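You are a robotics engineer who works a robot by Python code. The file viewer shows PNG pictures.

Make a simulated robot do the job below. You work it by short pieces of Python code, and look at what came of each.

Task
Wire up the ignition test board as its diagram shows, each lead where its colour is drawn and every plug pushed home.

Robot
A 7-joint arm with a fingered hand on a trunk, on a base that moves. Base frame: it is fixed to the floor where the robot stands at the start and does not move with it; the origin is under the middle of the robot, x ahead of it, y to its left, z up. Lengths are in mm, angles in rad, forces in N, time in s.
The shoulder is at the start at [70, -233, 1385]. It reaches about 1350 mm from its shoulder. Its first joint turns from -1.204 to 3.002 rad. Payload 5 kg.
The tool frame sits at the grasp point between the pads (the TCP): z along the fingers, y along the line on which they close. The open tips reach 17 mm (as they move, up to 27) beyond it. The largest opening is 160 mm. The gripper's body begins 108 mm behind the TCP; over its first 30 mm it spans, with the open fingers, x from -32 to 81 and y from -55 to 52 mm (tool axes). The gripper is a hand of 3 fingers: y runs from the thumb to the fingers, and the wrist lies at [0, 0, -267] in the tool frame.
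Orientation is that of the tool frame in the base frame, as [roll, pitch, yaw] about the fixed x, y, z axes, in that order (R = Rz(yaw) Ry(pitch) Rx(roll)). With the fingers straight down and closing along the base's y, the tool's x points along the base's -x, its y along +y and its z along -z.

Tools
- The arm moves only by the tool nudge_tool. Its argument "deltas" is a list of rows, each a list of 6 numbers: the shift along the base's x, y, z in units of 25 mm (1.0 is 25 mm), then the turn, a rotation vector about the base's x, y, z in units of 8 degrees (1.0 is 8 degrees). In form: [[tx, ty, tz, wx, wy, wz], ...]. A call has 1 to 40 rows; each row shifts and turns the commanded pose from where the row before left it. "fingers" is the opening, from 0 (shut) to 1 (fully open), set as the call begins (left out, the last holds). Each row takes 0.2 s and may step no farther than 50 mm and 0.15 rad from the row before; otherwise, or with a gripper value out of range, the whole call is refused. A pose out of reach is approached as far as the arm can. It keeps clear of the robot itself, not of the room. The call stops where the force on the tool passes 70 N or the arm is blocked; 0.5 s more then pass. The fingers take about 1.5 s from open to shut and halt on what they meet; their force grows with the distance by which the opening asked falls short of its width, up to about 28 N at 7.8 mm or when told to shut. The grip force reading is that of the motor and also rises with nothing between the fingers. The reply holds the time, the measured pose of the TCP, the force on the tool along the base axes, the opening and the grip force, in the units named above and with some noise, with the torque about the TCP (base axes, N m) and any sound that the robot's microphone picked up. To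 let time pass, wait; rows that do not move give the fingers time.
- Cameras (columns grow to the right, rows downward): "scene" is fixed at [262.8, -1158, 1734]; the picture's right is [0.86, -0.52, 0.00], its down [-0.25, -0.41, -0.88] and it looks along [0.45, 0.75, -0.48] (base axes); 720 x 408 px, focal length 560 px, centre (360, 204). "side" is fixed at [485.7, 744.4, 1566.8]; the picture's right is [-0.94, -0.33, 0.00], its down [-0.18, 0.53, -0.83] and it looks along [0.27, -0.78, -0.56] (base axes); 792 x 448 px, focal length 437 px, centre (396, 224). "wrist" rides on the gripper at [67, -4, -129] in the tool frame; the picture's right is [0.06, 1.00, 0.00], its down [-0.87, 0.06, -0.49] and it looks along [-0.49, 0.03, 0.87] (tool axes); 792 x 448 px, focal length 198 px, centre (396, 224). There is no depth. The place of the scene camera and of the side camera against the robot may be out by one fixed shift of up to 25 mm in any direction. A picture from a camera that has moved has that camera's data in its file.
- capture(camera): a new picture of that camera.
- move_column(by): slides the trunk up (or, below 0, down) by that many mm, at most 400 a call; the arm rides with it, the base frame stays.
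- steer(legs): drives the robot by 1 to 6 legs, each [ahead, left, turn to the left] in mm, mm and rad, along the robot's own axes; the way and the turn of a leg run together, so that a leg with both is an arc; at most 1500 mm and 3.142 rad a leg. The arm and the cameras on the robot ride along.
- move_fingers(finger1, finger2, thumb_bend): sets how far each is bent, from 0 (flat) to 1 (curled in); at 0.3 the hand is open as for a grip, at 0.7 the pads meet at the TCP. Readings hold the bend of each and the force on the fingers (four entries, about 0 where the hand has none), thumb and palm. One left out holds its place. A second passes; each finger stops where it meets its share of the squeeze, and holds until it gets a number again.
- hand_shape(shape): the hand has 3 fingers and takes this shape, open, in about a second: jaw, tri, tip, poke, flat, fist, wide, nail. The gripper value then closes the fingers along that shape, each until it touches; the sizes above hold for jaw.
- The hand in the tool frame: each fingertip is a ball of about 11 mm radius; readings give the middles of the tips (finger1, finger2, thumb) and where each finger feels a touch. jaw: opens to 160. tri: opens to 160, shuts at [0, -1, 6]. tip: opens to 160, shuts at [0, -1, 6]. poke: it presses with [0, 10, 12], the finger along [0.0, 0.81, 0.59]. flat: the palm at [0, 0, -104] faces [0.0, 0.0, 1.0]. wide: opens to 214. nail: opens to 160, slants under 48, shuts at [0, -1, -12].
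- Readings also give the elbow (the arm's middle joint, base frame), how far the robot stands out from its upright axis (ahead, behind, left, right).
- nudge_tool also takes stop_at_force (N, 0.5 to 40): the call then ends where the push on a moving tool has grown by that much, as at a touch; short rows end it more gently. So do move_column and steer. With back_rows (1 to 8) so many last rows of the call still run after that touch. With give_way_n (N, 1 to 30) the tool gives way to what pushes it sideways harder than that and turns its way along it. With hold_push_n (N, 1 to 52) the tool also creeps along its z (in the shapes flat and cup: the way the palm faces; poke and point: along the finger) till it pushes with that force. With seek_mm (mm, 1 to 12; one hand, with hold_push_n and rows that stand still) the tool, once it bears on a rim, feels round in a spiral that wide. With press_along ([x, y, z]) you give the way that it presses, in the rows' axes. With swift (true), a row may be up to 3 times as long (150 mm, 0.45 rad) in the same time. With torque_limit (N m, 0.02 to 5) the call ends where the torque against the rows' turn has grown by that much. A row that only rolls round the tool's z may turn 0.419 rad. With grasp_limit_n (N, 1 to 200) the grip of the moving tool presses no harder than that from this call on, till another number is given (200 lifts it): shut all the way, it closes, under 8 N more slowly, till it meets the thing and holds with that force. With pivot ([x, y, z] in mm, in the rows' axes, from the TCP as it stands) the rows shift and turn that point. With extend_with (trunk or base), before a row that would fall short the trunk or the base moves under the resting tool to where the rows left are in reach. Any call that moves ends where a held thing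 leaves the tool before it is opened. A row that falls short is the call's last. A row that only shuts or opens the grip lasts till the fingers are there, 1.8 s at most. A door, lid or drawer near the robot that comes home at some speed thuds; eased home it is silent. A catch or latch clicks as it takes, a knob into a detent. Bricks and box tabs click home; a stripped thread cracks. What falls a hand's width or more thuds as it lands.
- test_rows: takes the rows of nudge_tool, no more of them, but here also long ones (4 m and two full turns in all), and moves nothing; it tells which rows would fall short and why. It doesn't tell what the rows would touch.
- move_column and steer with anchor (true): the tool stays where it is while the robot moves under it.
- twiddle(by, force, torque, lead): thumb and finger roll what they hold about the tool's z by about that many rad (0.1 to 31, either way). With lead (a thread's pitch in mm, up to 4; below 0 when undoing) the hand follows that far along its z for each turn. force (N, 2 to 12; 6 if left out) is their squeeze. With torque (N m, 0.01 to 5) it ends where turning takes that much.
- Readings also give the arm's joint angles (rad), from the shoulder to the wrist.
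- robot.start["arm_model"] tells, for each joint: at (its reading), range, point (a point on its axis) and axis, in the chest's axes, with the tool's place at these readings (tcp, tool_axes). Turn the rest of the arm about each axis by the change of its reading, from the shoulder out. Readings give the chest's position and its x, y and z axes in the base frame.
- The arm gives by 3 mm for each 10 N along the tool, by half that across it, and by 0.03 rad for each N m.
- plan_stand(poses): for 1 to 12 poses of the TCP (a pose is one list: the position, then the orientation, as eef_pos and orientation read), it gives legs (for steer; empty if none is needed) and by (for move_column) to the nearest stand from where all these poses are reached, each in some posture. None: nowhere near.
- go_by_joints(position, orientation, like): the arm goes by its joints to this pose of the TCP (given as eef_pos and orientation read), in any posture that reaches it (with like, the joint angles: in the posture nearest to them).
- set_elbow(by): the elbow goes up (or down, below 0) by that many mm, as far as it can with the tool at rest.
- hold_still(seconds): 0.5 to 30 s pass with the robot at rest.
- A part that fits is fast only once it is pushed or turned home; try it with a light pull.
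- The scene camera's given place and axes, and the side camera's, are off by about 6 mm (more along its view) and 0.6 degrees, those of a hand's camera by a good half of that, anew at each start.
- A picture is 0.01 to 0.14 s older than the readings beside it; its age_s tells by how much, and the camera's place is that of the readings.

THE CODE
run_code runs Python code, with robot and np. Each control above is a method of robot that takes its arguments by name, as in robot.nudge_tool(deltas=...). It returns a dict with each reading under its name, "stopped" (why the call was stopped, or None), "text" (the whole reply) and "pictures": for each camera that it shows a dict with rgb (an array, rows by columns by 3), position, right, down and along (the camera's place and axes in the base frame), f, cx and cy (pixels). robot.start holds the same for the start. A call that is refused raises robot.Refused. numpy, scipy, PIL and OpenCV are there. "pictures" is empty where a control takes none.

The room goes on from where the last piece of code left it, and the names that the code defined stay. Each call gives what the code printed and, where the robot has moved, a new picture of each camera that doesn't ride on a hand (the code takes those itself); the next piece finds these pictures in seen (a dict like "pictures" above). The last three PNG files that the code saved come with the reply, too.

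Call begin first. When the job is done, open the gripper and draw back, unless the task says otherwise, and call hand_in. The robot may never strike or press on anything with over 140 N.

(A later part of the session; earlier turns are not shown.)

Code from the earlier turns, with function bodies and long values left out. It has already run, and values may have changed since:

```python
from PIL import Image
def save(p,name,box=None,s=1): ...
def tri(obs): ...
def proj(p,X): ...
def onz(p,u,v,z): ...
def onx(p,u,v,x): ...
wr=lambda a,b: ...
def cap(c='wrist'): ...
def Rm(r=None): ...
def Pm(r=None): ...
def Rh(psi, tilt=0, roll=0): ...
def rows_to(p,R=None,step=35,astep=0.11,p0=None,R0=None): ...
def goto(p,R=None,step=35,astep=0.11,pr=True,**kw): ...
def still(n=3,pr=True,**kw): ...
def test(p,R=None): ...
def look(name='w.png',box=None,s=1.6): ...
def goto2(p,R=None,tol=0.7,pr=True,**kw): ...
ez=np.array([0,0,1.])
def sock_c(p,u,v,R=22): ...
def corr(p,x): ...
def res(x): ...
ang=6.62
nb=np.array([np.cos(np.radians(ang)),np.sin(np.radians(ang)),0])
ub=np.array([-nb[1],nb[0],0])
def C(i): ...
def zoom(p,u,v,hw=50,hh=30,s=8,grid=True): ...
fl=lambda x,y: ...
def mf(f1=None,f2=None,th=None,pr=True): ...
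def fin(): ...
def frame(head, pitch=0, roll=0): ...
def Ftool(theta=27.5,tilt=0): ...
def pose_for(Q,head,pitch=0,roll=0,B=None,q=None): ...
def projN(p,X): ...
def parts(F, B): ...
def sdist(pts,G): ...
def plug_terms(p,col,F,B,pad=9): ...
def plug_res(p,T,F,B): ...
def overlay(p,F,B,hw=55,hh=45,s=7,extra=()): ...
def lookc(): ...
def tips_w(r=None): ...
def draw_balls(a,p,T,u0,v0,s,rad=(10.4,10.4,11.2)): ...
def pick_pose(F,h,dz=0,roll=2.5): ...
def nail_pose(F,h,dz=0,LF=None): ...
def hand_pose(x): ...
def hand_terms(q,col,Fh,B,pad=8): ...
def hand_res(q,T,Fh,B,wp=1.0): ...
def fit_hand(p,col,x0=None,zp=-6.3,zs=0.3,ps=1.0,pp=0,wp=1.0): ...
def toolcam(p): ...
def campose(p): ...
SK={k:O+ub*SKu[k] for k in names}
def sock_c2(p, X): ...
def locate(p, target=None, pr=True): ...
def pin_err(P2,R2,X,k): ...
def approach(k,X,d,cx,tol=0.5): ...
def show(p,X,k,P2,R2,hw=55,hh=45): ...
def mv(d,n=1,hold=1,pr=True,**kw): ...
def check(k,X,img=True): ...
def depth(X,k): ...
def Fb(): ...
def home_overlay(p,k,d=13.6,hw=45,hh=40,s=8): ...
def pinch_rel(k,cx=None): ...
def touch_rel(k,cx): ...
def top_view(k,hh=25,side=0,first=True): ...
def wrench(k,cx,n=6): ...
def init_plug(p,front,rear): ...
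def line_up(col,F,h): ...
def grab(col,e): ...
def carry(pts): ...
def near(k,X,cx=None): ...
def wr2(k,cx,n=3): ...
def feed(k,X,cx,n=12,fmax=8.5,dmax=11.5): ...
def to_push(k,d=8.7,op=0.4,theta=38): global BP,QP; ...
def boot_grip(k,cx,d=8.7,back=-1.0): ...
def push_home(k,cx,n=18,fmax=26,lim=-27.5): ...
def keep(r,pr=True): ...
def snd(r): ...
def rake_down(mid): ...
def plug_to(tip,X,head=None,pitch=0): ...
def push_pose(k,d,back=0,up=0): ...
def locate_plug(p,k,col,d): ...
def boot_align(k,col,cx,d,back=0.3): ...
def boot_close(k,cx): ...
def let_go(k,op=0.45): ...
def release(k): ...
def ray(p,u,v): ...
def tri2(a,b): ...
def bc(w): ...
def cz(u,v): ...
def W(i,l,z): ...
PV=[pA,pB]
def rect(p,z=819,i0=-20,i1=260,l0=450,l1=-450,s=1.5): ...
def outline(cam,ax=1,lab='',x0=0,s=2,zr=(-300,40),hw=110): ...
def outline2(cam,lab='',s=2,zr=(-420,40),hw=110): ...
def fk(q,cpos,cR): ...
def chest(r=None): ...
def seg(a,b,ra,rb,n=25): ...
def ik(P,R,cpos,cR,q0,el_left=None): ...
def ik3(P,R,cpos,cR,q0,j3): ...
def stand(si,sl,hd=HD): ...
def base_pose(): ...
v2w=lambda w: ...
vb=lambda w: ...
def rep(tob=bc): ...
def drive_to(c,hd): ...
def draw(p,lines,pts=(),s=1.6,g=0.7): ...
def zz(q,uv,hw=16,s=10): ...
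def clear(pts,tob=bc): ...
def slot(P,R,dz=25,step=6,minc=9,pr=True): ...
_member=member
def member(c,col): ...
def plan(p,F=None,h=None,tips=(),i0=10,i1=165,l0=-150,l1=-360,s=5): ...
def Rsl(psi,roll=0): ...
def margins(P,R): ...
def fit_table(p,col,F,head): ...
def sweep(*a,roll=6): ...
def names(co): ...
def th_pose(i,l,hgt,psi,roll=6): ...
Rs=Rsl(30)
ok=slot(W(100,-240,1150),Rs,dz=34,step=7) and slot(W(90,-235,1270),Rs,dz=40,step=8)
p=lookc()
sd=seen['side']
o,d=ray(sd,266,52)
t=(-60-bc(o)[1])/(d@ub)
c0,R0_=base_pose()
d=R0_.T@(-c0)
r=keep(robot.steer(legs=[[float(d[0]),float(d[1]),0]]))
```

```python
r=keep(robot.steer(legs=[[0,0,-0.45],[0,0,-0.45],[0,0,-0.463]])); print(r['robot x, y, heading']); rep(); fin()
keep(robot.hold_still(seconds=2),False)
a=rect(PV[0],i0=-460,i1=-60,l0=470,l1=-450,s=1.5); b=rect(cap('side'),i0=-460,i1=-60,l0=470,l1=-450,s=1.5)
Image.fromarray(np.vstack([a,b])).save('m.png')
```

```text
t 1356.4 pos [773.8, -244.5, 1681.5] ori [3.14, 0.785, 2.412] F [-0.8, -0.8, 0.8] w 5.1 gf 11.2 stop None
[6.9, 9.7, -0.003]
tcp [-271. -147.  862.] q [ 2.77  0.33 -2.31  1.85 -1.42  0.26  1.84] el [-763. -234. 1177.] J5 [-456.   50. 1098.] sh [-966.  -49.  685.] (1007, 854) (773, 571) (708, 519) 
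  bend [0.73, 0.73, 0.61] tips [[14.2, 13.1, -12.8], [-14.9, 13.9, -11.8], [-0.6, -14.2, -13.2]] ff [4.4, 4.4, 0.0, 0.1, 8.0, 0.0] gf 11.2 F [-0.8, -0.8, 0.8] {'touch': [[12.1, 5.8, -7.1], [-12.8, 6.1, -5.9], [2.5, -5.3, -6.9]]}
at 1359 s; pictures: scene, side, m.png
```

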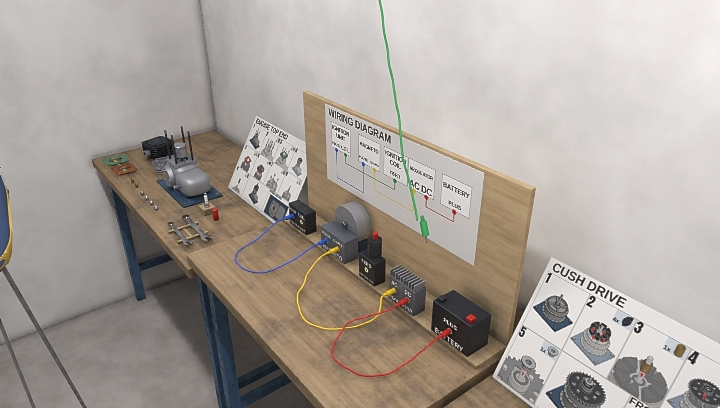

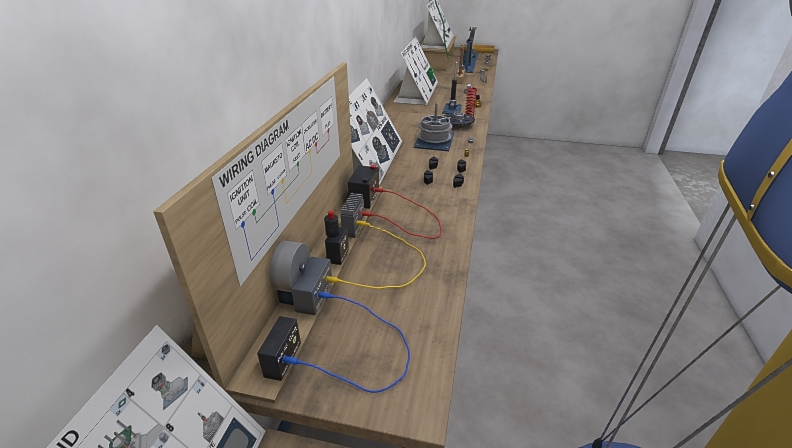

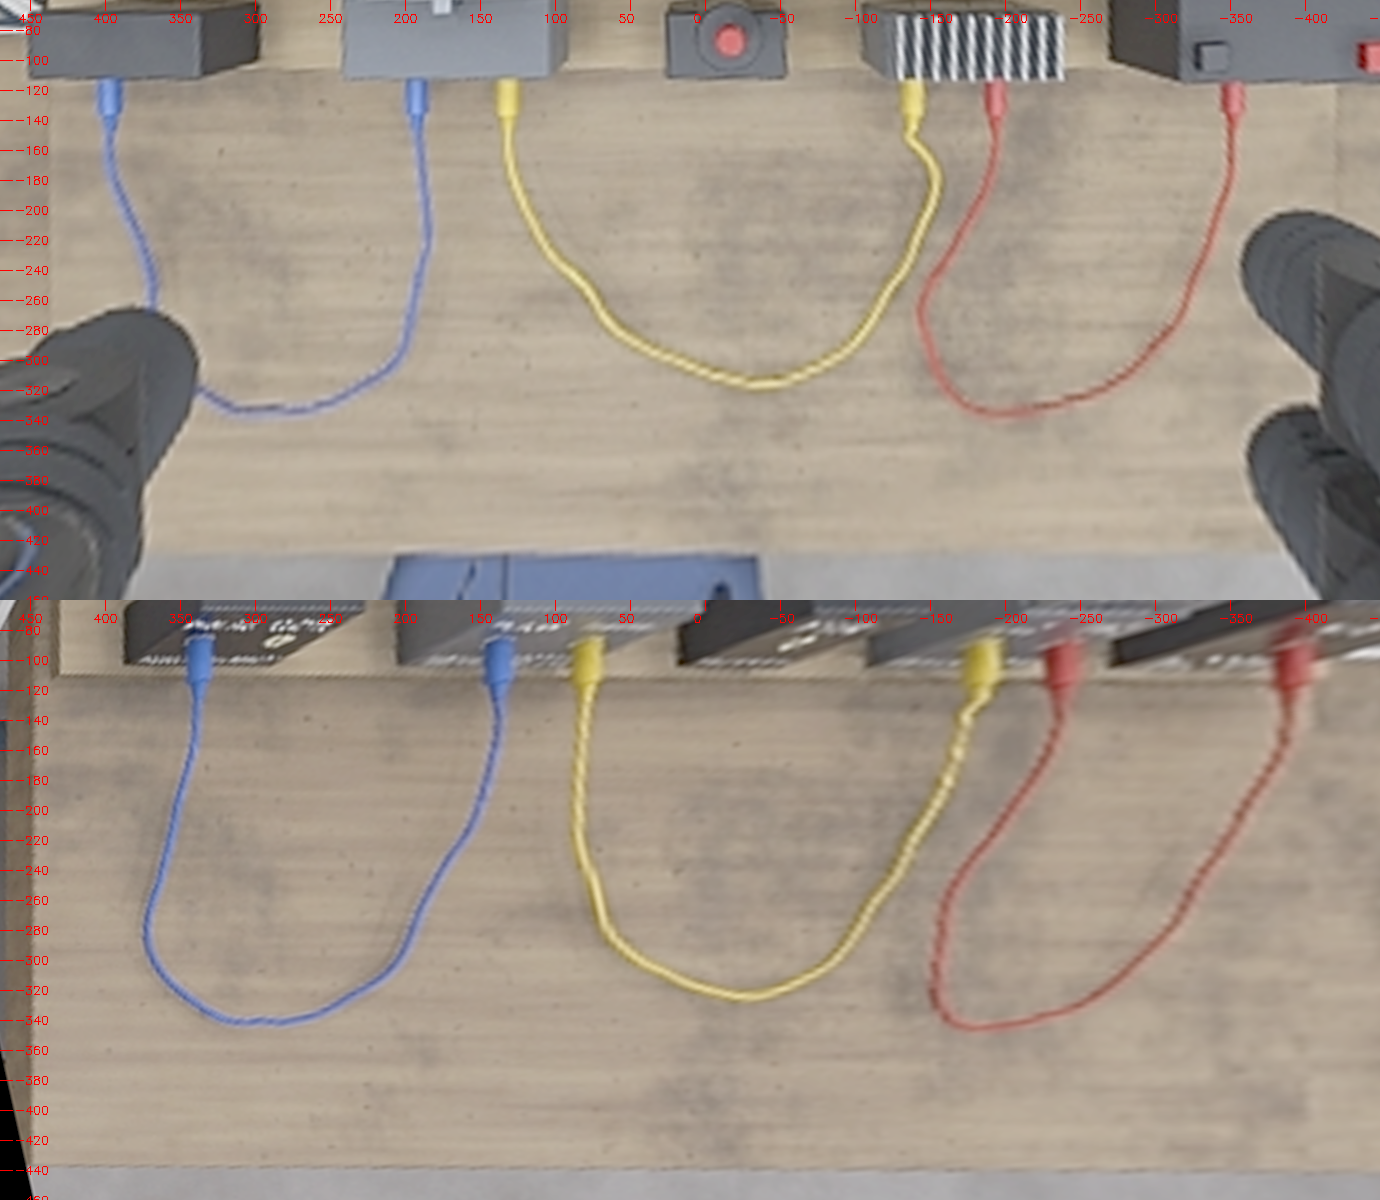

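```python
ss=np.arange(0,600.); th_=np.radians(np.interp(ss,[0,90,230,370,520,600],[205,210,265,280,325,330]))
LP=np.array([-225.,305])+np.c_[np.cumsum(np.cos(th_)),np.cumsum(np.sin(th_))]
print(LP[::60].round(),LP[-1],LP[:,0].min())
keep(robot.move_column(by=-120),False)
goto(W(-270,100,1480),Rh(ang+28,20),step=10,astep=0.04,pr=False); rep()
goto(W(LP[45][0],LP[45][1],1430),Rh(ang+25,0),step=8,astep=0.04,pr=False); rep(); fin()
keep(robot.hold_still(seconds=6),False)
p=lookc(); Image.fromarray(draw(p,[],[W(a,b,819) for a,b in LP[::20]])).save('w.png')
```

```text
[[-226.  305.]
 [-280.  278.]
 [-330.  245.]
 [-365.  197.]
 [-378.  139.]
 [-379.   79.]
 [-373.   20.]
 [-356.  -38.]
 [-323.  -87.]
 [-276. -125.]] [-225.98 -155.82] -379.66056461508896
tcp [-269.   98.  661.] q [ 2.56  0.42 -2.05  1.8  -1.03  0.62  0.86] el [-682. -282.  994.] J5 [-424.   56.  970.] sh [-964.  -46.  565.] (823, 773) (650, 538) (566, 471) 
tcp [-265.  286.  611.] q [ 2.47 -0.04 -2.07  1.43 -1.18  0.96  0.87] el [-592.  -34.  991.] J5 [-341.  306.  932.] sh [-963.  -44.  568.] (754, 682) (571, 456) (493, 388) 
  bend [0.73, 0.73, 0.61] tips [[14.2, 13.1, -12.8], [-14.9, 13.9, -11.8], [-0.6, -14.2, -13.2]] ff [5.9, 3.7, 0.1, 0.0, 9.3, 0.0] gf 11.0 F [-0.1, -0.4, -0.1] {'touch': [[10.8, 6.7, -6.1], [-13.0, 6.3, -5.7], [2.1, -4.6, -6.4]]}
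view 180
at 1383 s; pictures: scene, side, w.png
```

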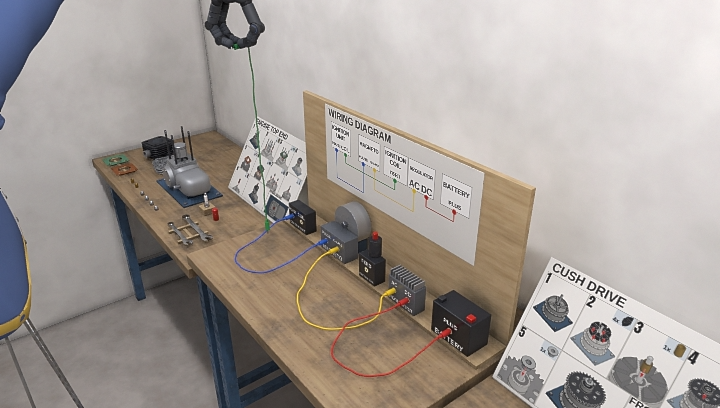

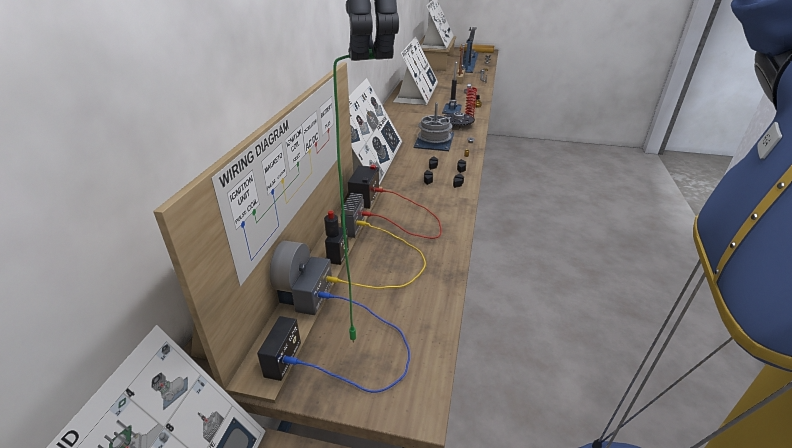

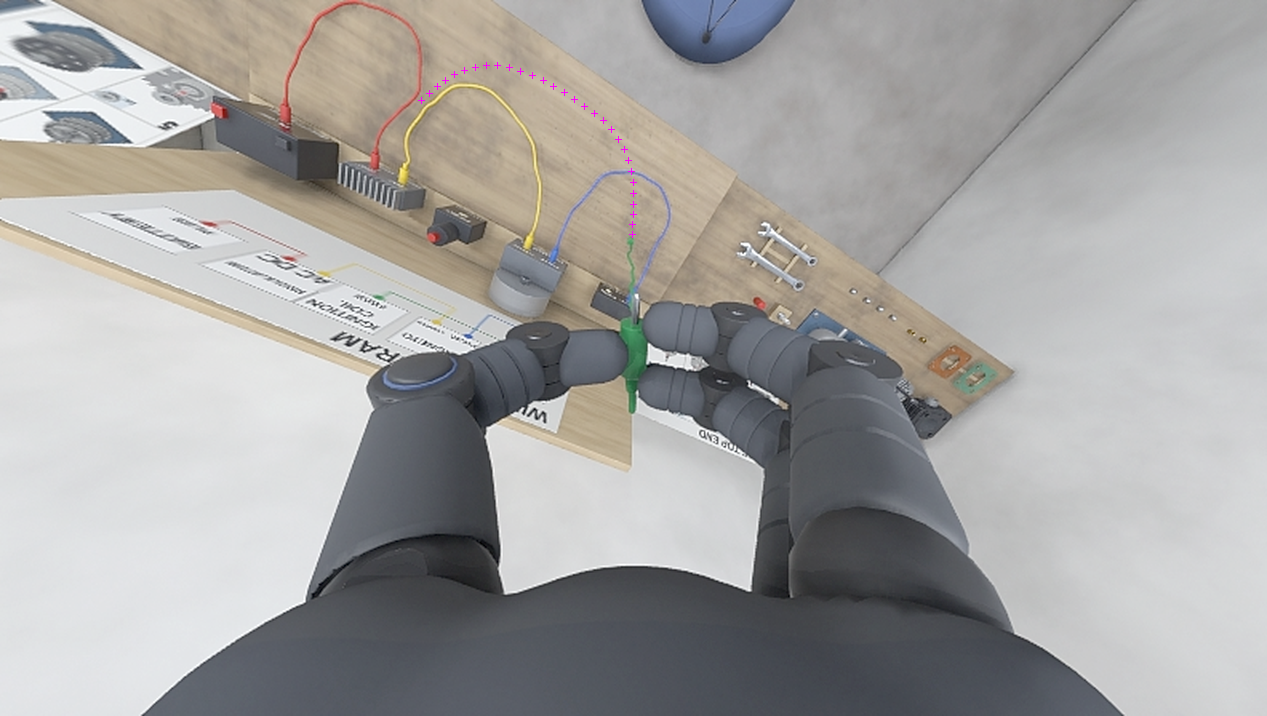

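```python
w=tri2(ray(seen['scene'],268,233),ray(seen['side'],353,343)); print('pin',bc(w),Pm()[2]-w[2])
th_=np.radians(np.interp(ss,[0,100,230,350,480,600],[188,196,258,290,345,355]))
LP=np.array([-205.,295])+np.c_[np.cumsum(np.cos(th_)),np.cumsum(np.sin(th_))]
print(LP[::60].round(),LP[-1],LP[:,0].min())
```

```text
pin [-228.37  297.4    38.24] 573.3553704840309
[[-206.  295.]
 [-265.  284.]
 [-322.  267.]
 [-368.  229.]
 [-390.  173.]
 [-391.  114.]
 [-375.   56.]
 [-339.    8.]
 [-287.  -19.]
 [-228.  -32.]] [-169.63  -39.77] -392.3221239224659
at 1383 s; pictures: none, as the robot has not moved
```

```python
LP2=LP+np.array([-15,0])
def lay_pose(s):
    j=int(min(560,40+s*520/573)); return W(LP2[j][0],LP2[j][1],819+573-s),Rh(ang+min(np.degrees(th_[j])-180,160))
goto(*[lay_pose(-20)[0],Rh(ang+12)],step=5,astep=0.03,pr=False)
for s in range(0,301,30):
    r=goto(*lay_pose(s),step=9,astep=0.06,pr=False)
rep(); fin(); still(3,False)
p=lookc(); Image.fromarray(draw(p,[],[W(a,b,819) for a,b in LP2[::20]])).save('w.png')
```

```text
tcp [-404.  100.  272.] q [ 2.22  0.3  -2.22  2.14 -0.89  0.3  -0.12] el [-531. -237.  873.] J5 [-433.   98.  629.] sh [-963.  -47.  566.] (629, 621) (435, 547) (384, 526) 
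  bend [0.73, 0.73, 0.61] tips [[14.2, 13.1, -12.8], [-15.4, 13.2, -12.3], [-0.6, -14.2, -13.2]] ff [5.3, 4.3, 0.0, 0.1, 9.1, 0.1] gf 11.5 F [-1.3, -0.3, -0.6] {'touch': [[10.7, 6.1, -5.6], [-12.5, 6.4, -4.8], [1.5, -4.8, -6.3]]}
view 181
at 1402 s; pictures: scene, side, w.png
```

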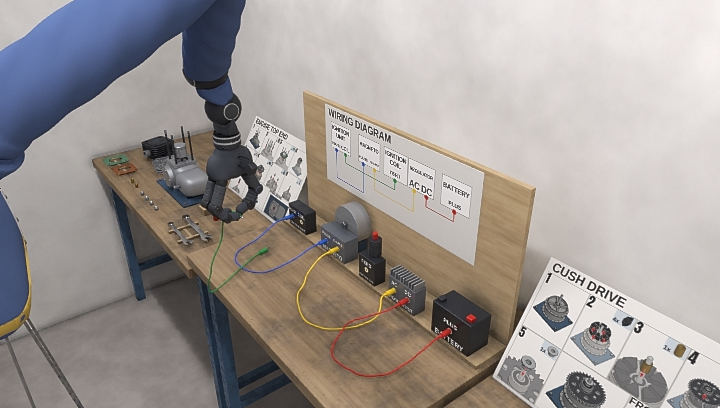

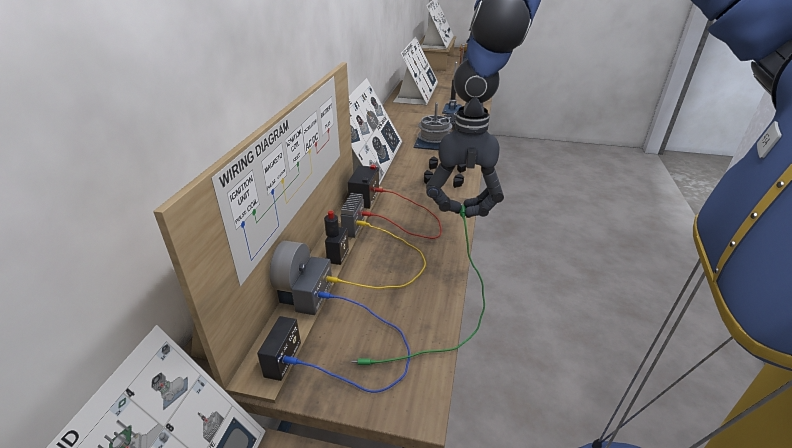

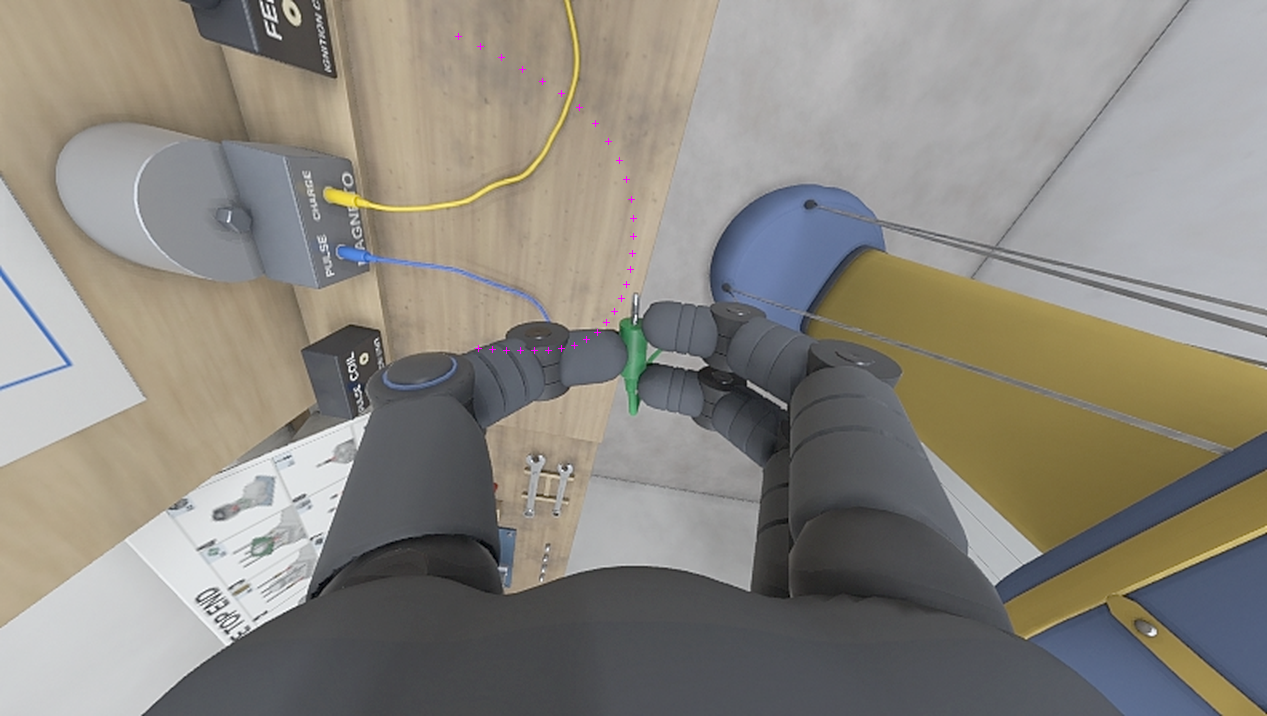

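```python
goto(W(-330,25,819+225),Rh(ang+125),step=8,astep=0.05,pr=False)
goto(W(-262,-25,819+130),Rh(ang+145),step=8,astep=0.05,pr=False)
goto(W(-232,-35,819+45),Rh(ang+152),step=8,astep=0.05,pr=False)
rep(); fin(); still(3,False)
p=lookc(); Image.fromarray(draw(p,[],[W(a,b,819) for a,b in LP2[::20]])).save('w.png')
```

```text
tcp [-232.  -36.   44.] q [ 1.74  0.43 -2.21  1.64 -0.99  0.12 -1.58] el [-470. -317.  627.] J5 [-243.  -34.  405.] sh [-962.  -49.  562.] (445, 561) (197, 358) (194, 355) 
  bend [0.73, 0.73, 0.61] tips [[14.2, 13.1, -12.8], [-15.4, 13.2, -12.3], [-0.6, -14.2, -13.2]] ff [5.4, 4.5, 0.0, 0.0, 9.3, 0.1] gf 10.7 F [-0.2, 0.1, 0.1] {'touch': [[10.7, 6.1, -6.7], [-13.6, 6.2, -4.9], [0.5, -4.9, -5.9]]}
view 182
at 1416 s; pictures: scene, side, w.png
```

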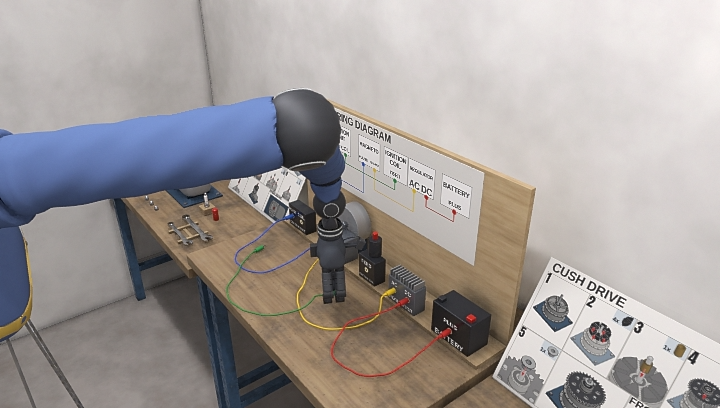

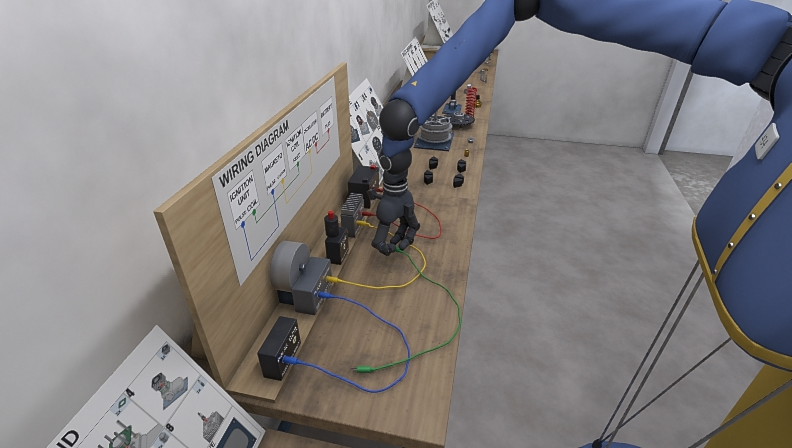

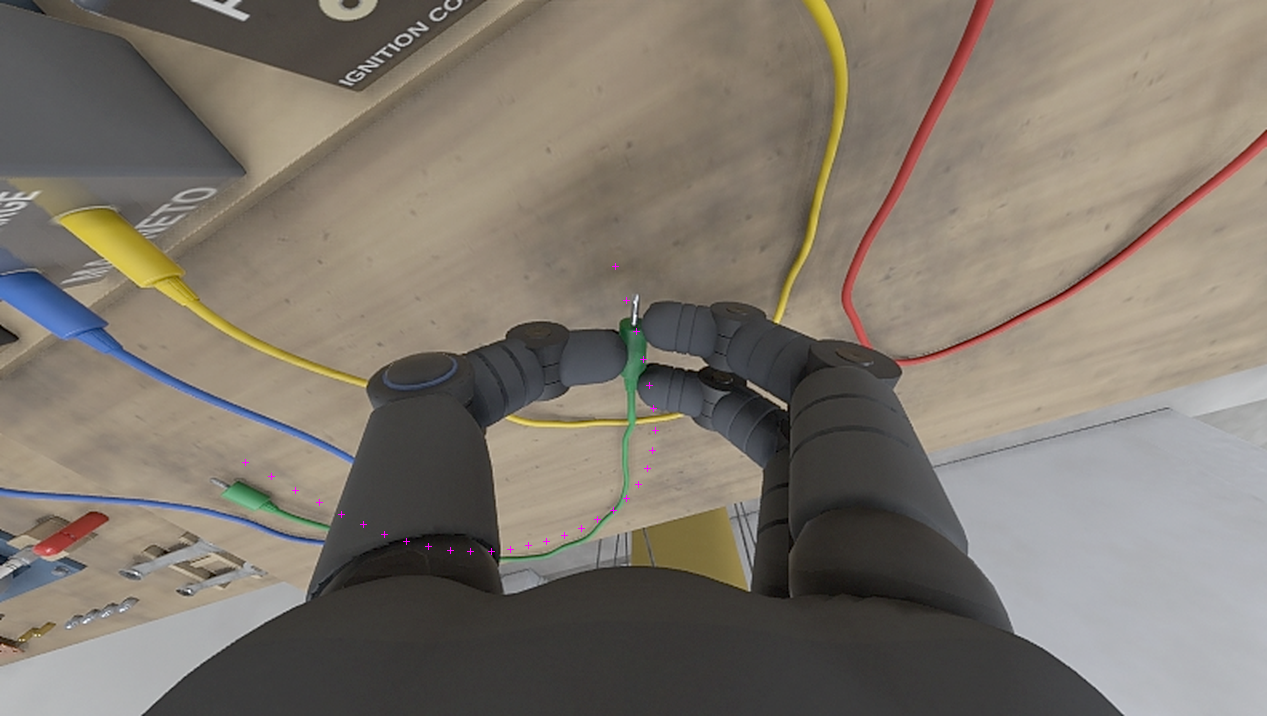

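```python
goto2(W(-216,-36,831),Rh(ang+152),step=6,tol=1.5,pr=False)
r=keep(robot.nudge_tool(deltas=[[0,0,-0.06,0,0,0]]*10,stop_at_force=2.5)); fin()
mv([0,0,1],1,1,pr=False)
still(6,False,fingers=0.17); fin()
p=lookc(); a=zoom(p,394,222,70,60,5)
mv([0,0,25],4,1,pr=False); p=lookc(); b=zoom(p,394,222,70,60,5)
mv([-10,0,60],4,1,pr=False)
Image.fromarray(np.hstack([a,b])).save('m.png')
goto(W(-250,0,920),Rh(ang+90),pr=False); goto(W(-250,-20,905),Rh(ang+20),pr=False); goto2(W(-230,-30,900),Rh(ang-25),tol=2); still(2,False)
p=lookc(); save(p,'w.png',None,1.6)
```

```text
t 1419.4 pos [815.8, -129.4, 821.3] ori [3.134, 0.004, -0.368] F [-0.2, -0.2, -0.7] w 4.6 gf 10.7 stop stopped in row 8: the force on the tool changed by as much as was asked; the commanded pose now lies on the row's line, as far along as the tool got
  bend [0.73, 0.73, 0.61] tips [[14.2, 13.1, -12.8], [-15.4, 13.2, -12.3], [-0.6, -14.2, -13.2]] ff [5.2, 4.8, 0.0, 0.0, 10.1, 0.0] gf 10.7 F [-0.2, -0.2, -0.7] {'touch': [[11.4, 6.0, -5.8], [-13.0, 5.5, -6.1], [0.2, -4.6, -6.2]]}
  bend [0.69, 0.69, 0.53] tips [[15.2, 23.4, -12.1], [-14.9, 24.1, -12.0], [0.1, -25.6, -13.5]] ff [0.0, 0.0, 0.0, 0.0, 0.1, 0.1] gf 0.1 F [0.13, 0.13, 0.1] {}
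view 183
view 184
t 1433.1 pos [802.1, -123.5, 900.5] ori [3.14, 0.001, 2.819] F [0.1, -0.9, 0.1] w 25.3 gf 0.1 stop None
view 185
at 1434 s; pictures: scene, side, m.png, w.png
```

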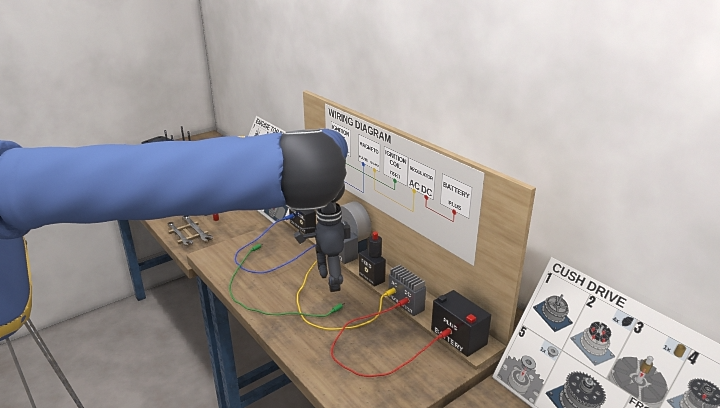

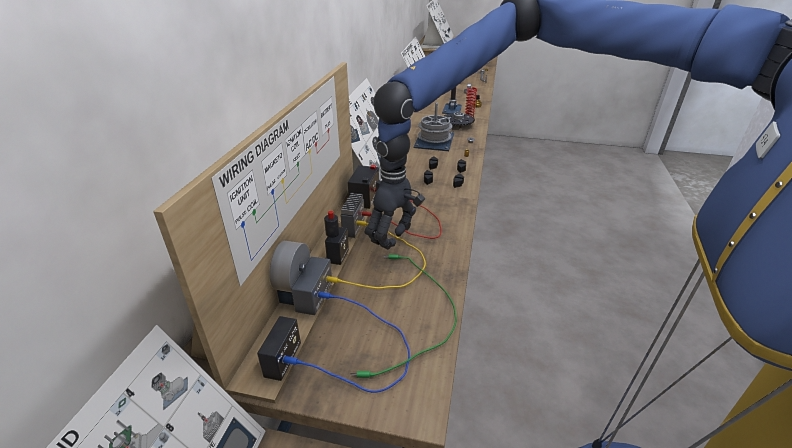

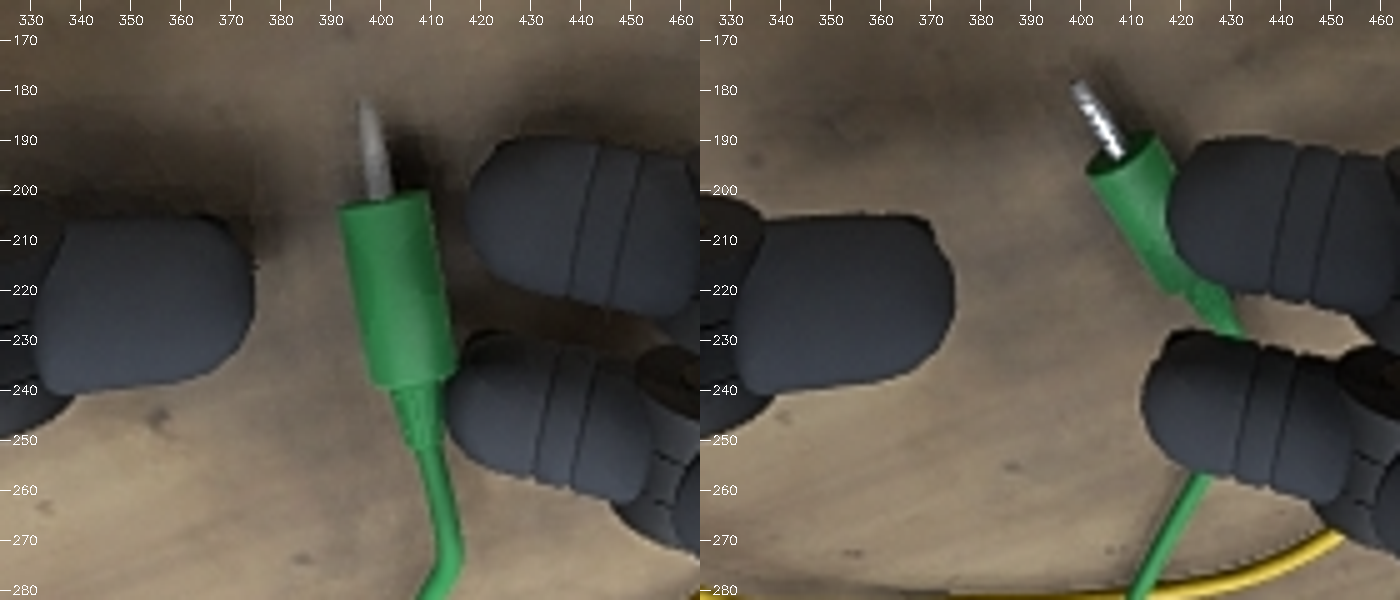

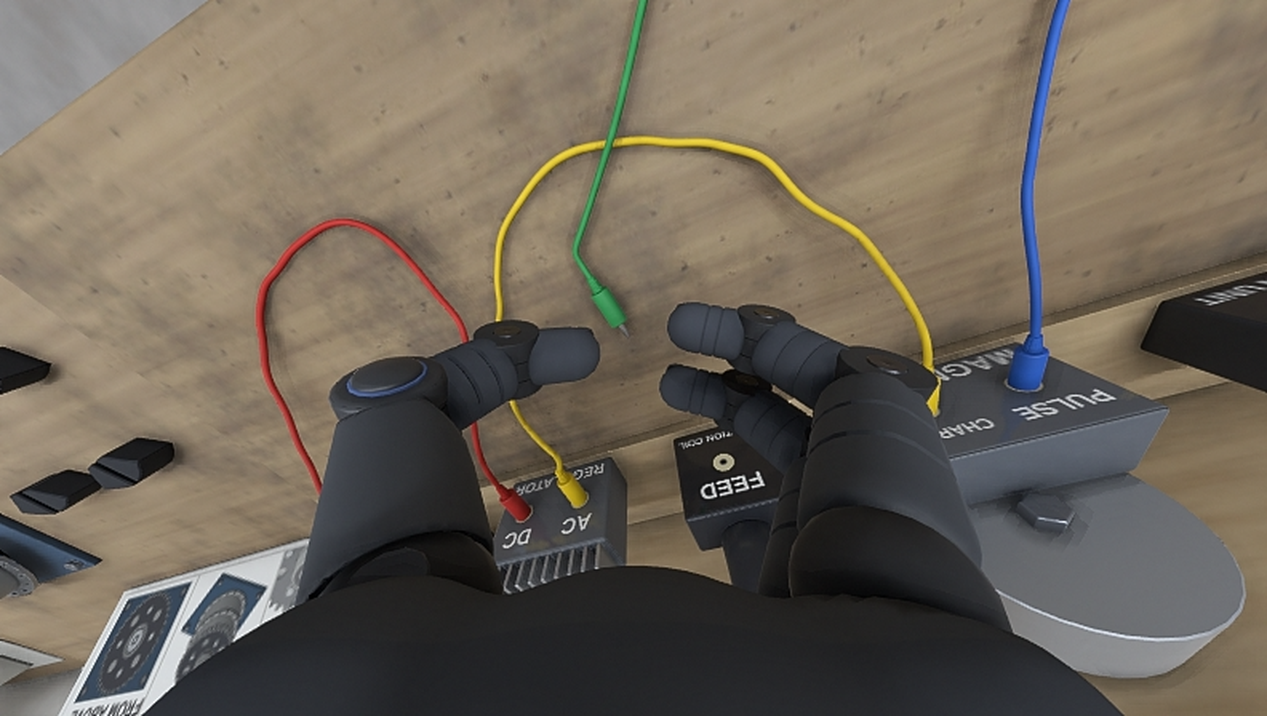

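```python
F,h=init_plug(p,(619,323),(599,291)); F,h=fit_table(p,'g',F,h); print(bc(F),h-ang)
locate(p)
F,h,e=line_up('g',F,h)
```

```text
fit g [ 820.34 -137.69   15.94] cost 3.9
[-212.44  -46.51    6.5 ] 9.324249344221574
  seen {'feed': [-0.0, 0.0]} corr [ 0.41 -1.12  0.36] [-0.01 -0.02 -0.06]
t 1436.9 pos [797.9, -142.3, 849.5] ori [3.14, -0.002, -2.864] F [0.3, 0.0, -0.4] w 25.3 gf 0.1 stop None
view 186
fit g [ 822.15 -139.5    15.21] cost 4.2
t 1440.2 pos [799.1, -144.4, 827.0] ori [3.139, 0.007, -2.872] F [0.3, -0.2, -0.5] w 25.3 gf 0.1 stop None
view 187
fit g [ 820.89 -139.4    15.21] cost 8.9
err tool [ 1.65  0.52 -0.39]
  bend [0.69, 0.69, 0.53] tips [[15.2, 23.4, -12.1], [-14.9, 24.1, -12.0], [0.1, -25.6, -13.5]] ff [0.0, 0.0, 0.0, 0.1, 0.1, 0.1] gf 0.0 F [0.07, 0.03, 0.04] {}
at 1441 s; pictures: scene, side, m.png
```

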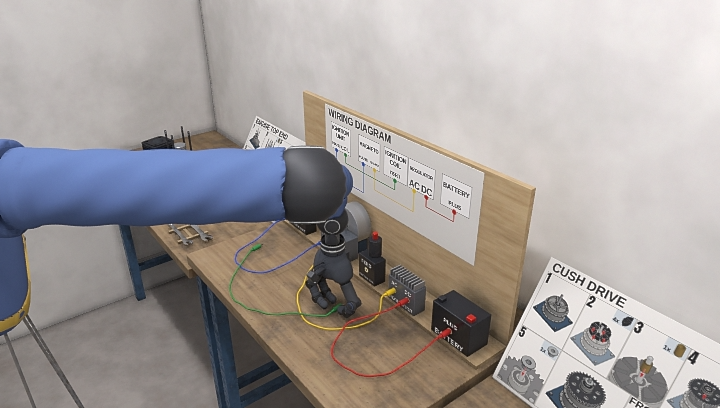

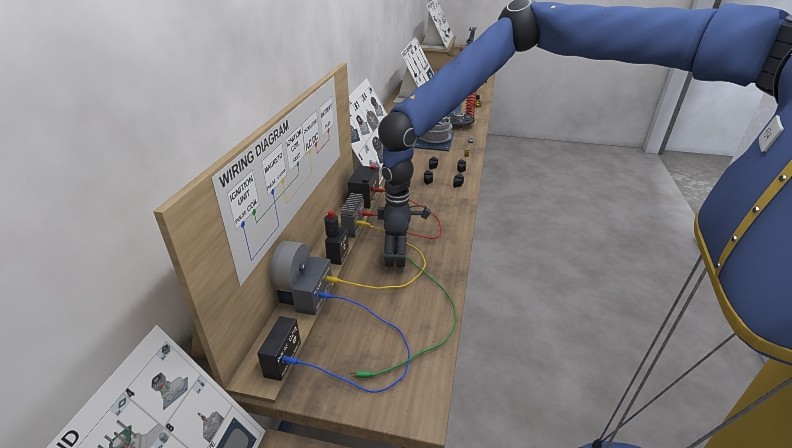

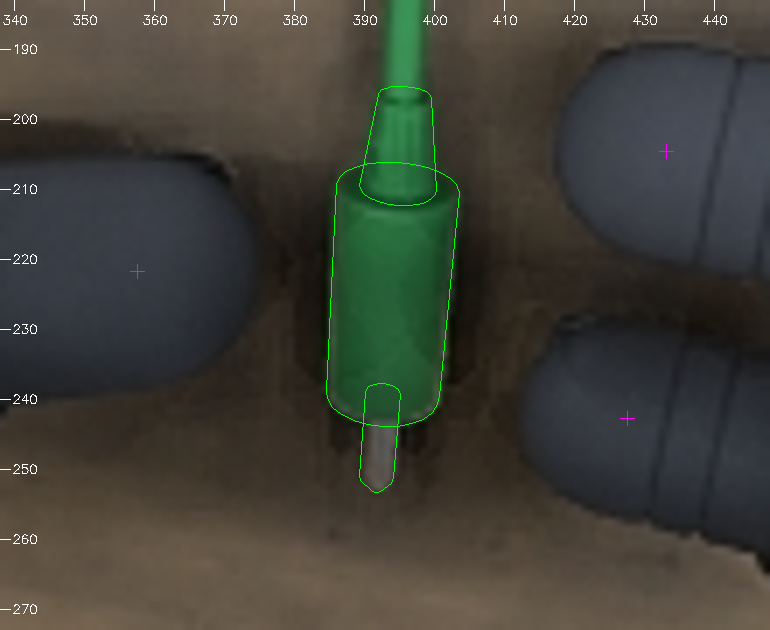

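```python
def member(c,col):
    if col!='g': return _member(c,col)
    a=c.astype(float); m=np.maximum(a[...,0],a[...,2]); return np.clip(((a[...,1]-m)/(a[...,1]+m+6)+0.02)/0.2,0,1)
X=grab('g',e)
```

```text
t 1443.7 pos [798.9, -143.5, 819.4] ori [3.139, 0.007, -2.872] F [0.3, 0.8, 1.4] w 25.5 gf 0.1 stop stopped in row 10: the force on the tool changed by as much as was asked; the commanded pose now lies on the row's line, as far along as the tool got
  bend [0.69, 0.69, 0.53] tips [[15.2, 23.4, -12.1], [-14.9, 24.1, -12.0], [0.2, -25.2, -13.4]] ff [0.4, 0.0, 0.1, 0.1, 1.2, 0.0] gf 0.1 F [0.3, 0.8, 1.4] {'touch': [[20.7, 17.5, -0.8], None, [1.2, -24.9, -1.0]]}
t 1444.7 pos [798.9, -143.8, 819.1] ori [3.139, 0.007, -2.872] F [-0.7, 1.5, 3.4] w 27.5 gf 0.2 stop None
  bend [0.68, 0.69, 0.54] tips [[15.2, 23.4, -12.1], [-14.9, 24.1, -12.0], [0.2, -25.2, -13.4]] ff [1.1, 0.3, 0.1, 0.1, 2.1, 0.1] gf 0.2 F [0.68, -0.07, 1.87] {'touch': [[17.5, 17.8, -2.1], None, [-0.2, -25.3, -2.0]]}
view 188
t 1446.4 pos [797.9, -144.1, 818.7] ori [3.139, 0.007, -2.872] F [0.4, 0.5, 1.7] w 5.9 gf 5.4 stop None
  bend [0.74, 0.74, 0.59] tips [[14.8, 11.7, -12.3], [-14.8, 11.5, -11.5], [-0.1, -17.0, -12.9]] ff [0.9, 4.6, 0.0, 0.0, 4.5, 0.0] gf 5.4 F [0.18, -0.24, 2.68] {'touch': [[12.7, 2.5, -8.7], [-13.5, 6.6, -7.1], [-1.4, -7.8, -9.9]]}
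t 1447.6 pos [799.0, -144.8, 832.5] ori [3.139, 0.007, -2.872] F [0.0, 0.1, -0.1] w 5.6 gf 5.8 stop None
  bend [0.74, 0.74, 0.59] tips [[14.8, 11.7, -12.3], [-14.3, 11.4, -11.2], [0.2, -16.6, -13.9]] ff [1.1, 2.8, 0.1, 0.1, 4.5, 0.1] gf 5.8 F [-0.06, -0.36, 0.58] {'touch': [[11.6, 2.9, -8.5], [-13.7, 4.0, -8.4], [-1.2, -7.2, -10.1]]}
t 1448.7 pos [799.0, -144.6, 832.4] ori [3.139, 0.007, -2.872] F [0.0, 1.2, -0.2] w 3.7 gf 11.9 stop None
  bend [0.74, 0.74, 0.59] tips [[15.1, 11.5, -12.0], [-14.3, 11.4, -11.2], [-0.3, -14.6, -13.0]] ff [3.2, 5.6, 0.0, 0.0, 10.0, 0.1] gf 11.9 F [-0.13, 0.0, -0.12] {'touch': [[11.8, 4.0, -9.0], [-13.9, 4.0, -8.8], [-0.9, -7.2, -9.9]]}
view 189
in hand [-22.23  -3.09  -6.26  -7.48  -0.37] tip [-35.71  -4.86  -6.17] cost 15.1
at 1449 s; pictures: scene, side, m.png
```

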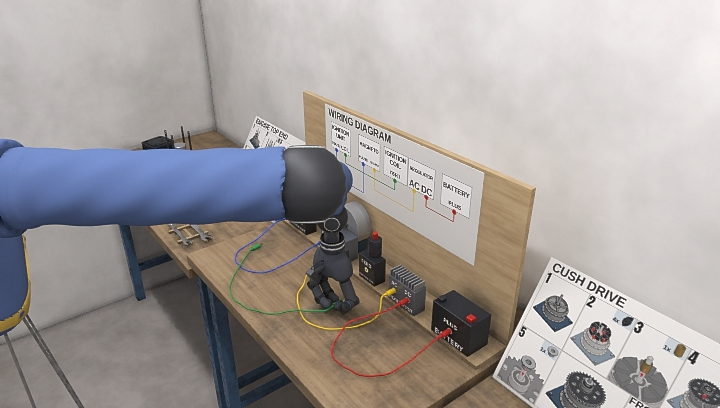

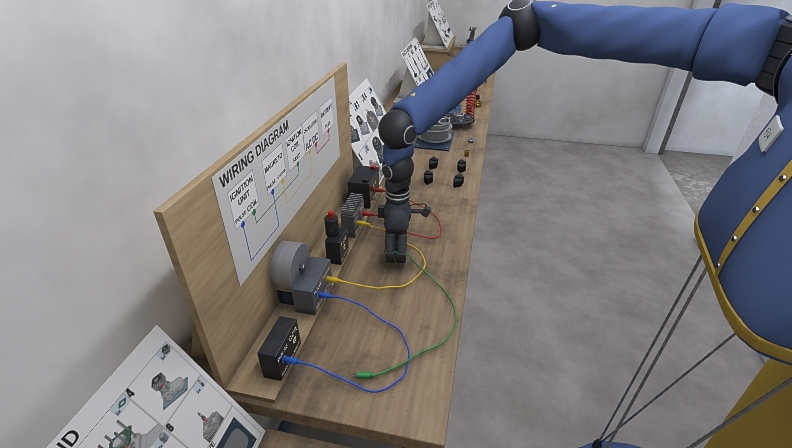

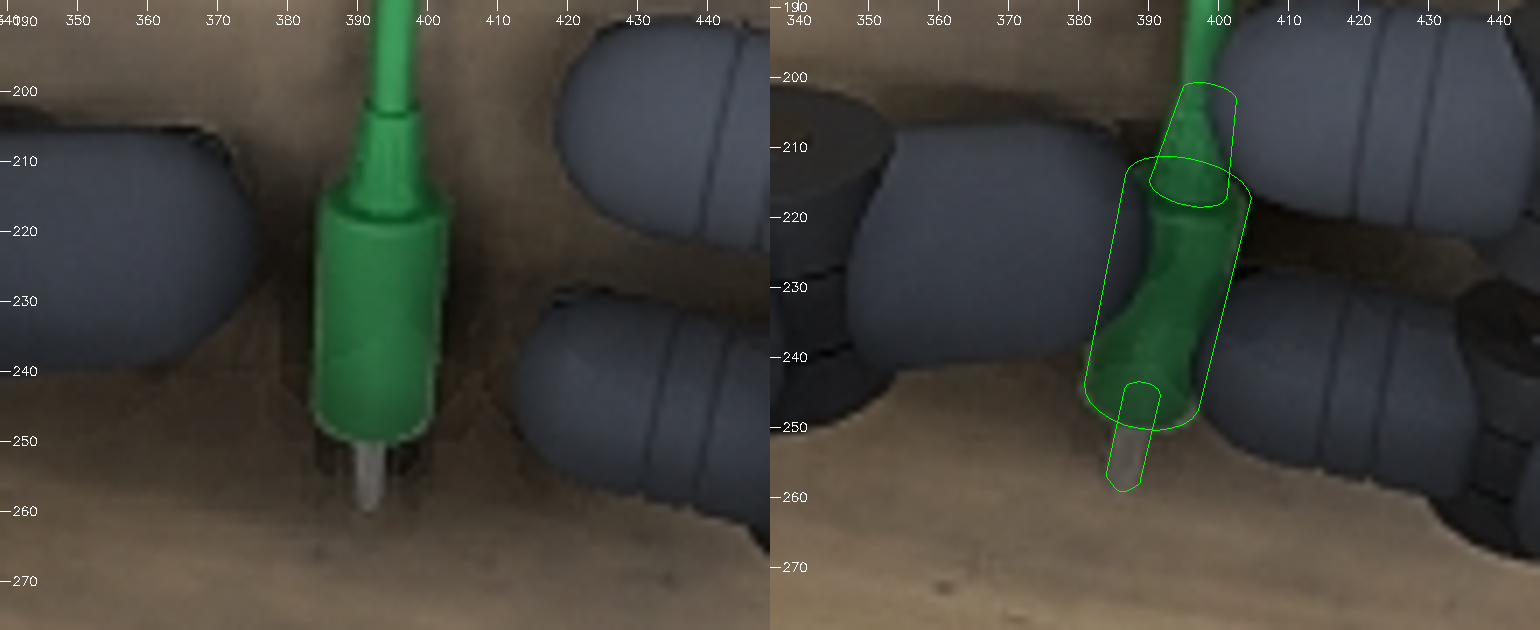

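```python
print('tower tip',bc(tri2(ray(seen['scene'],376,233),ray(seen['side'],331,212))))
ROLL=-15; k='feed'
P0=Pm()
carry([(P0+np.array([0,5,35]),Rh(ang+8)),plug_to(SK[k]-nb*55+ez*10,X)])
still(2,False); fin()
p=lookc(); X2,q=fit_hand(p,'g',X); save(p,'w.png',None,1.6)
Image.fromarray((255*(overlay(q,*hand_pose(X2))/255.)**0.7).astype(np.uint8)).save('m.png')
P_,R_=plug_to(SK[k]+nb*8.5,X)
for x in [(-50,-8,-112),(-50,8,-112),(-50,-8,-148),(-34,-20,-130),(-32,-45,-120)]: print(bc(P_+R_@np.array(x)).round())
```

```text
tower tip [-76.01 -21.96 136.81]
t 1449.8 pos [798.0, -139.2, 868.0] ori [-3.141, 0.0, -2.883] F [-0.1, -0.4, -0.4] w 3.7 gf 12.1 stop None
t 1451.1 pos [838.1, -101.3, 872.6] ori [-2.879, -0.028, -2.903] F [-0.2, 1.1, -0.4] w 3.7 gf 12.1 stop None
  bend [0.74, 0.74, 0.59] tips [[15.1, 11.5, -12.0], [-14.3, 11.4, -11.2], [-0.3, -14.6, -13.0]] ff [3.1, 5.5, 0.0, 0.1, 9.9, 0.1] gf 11.7 F [-0.2, 0.0, 0.15] {'touch': [[11.9, 4.4, -8.3], [-14.4, 4.1, -9.2], [-0.9, -6.7, -10.3]]}
view 190
in hand [-22.43  -2.88  -6.04  -6.47  -0.8 ] tip [-35.94  -4.41  -5.85] cost 16.2
[-78.  16. 153.]
[-80.  31. 149.]
[-78.  25. 187.]
[-92.   7. 174.]
[-91. -20. 170.]
at 1452 s; pictures: scene, side, w.png, m.png
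```

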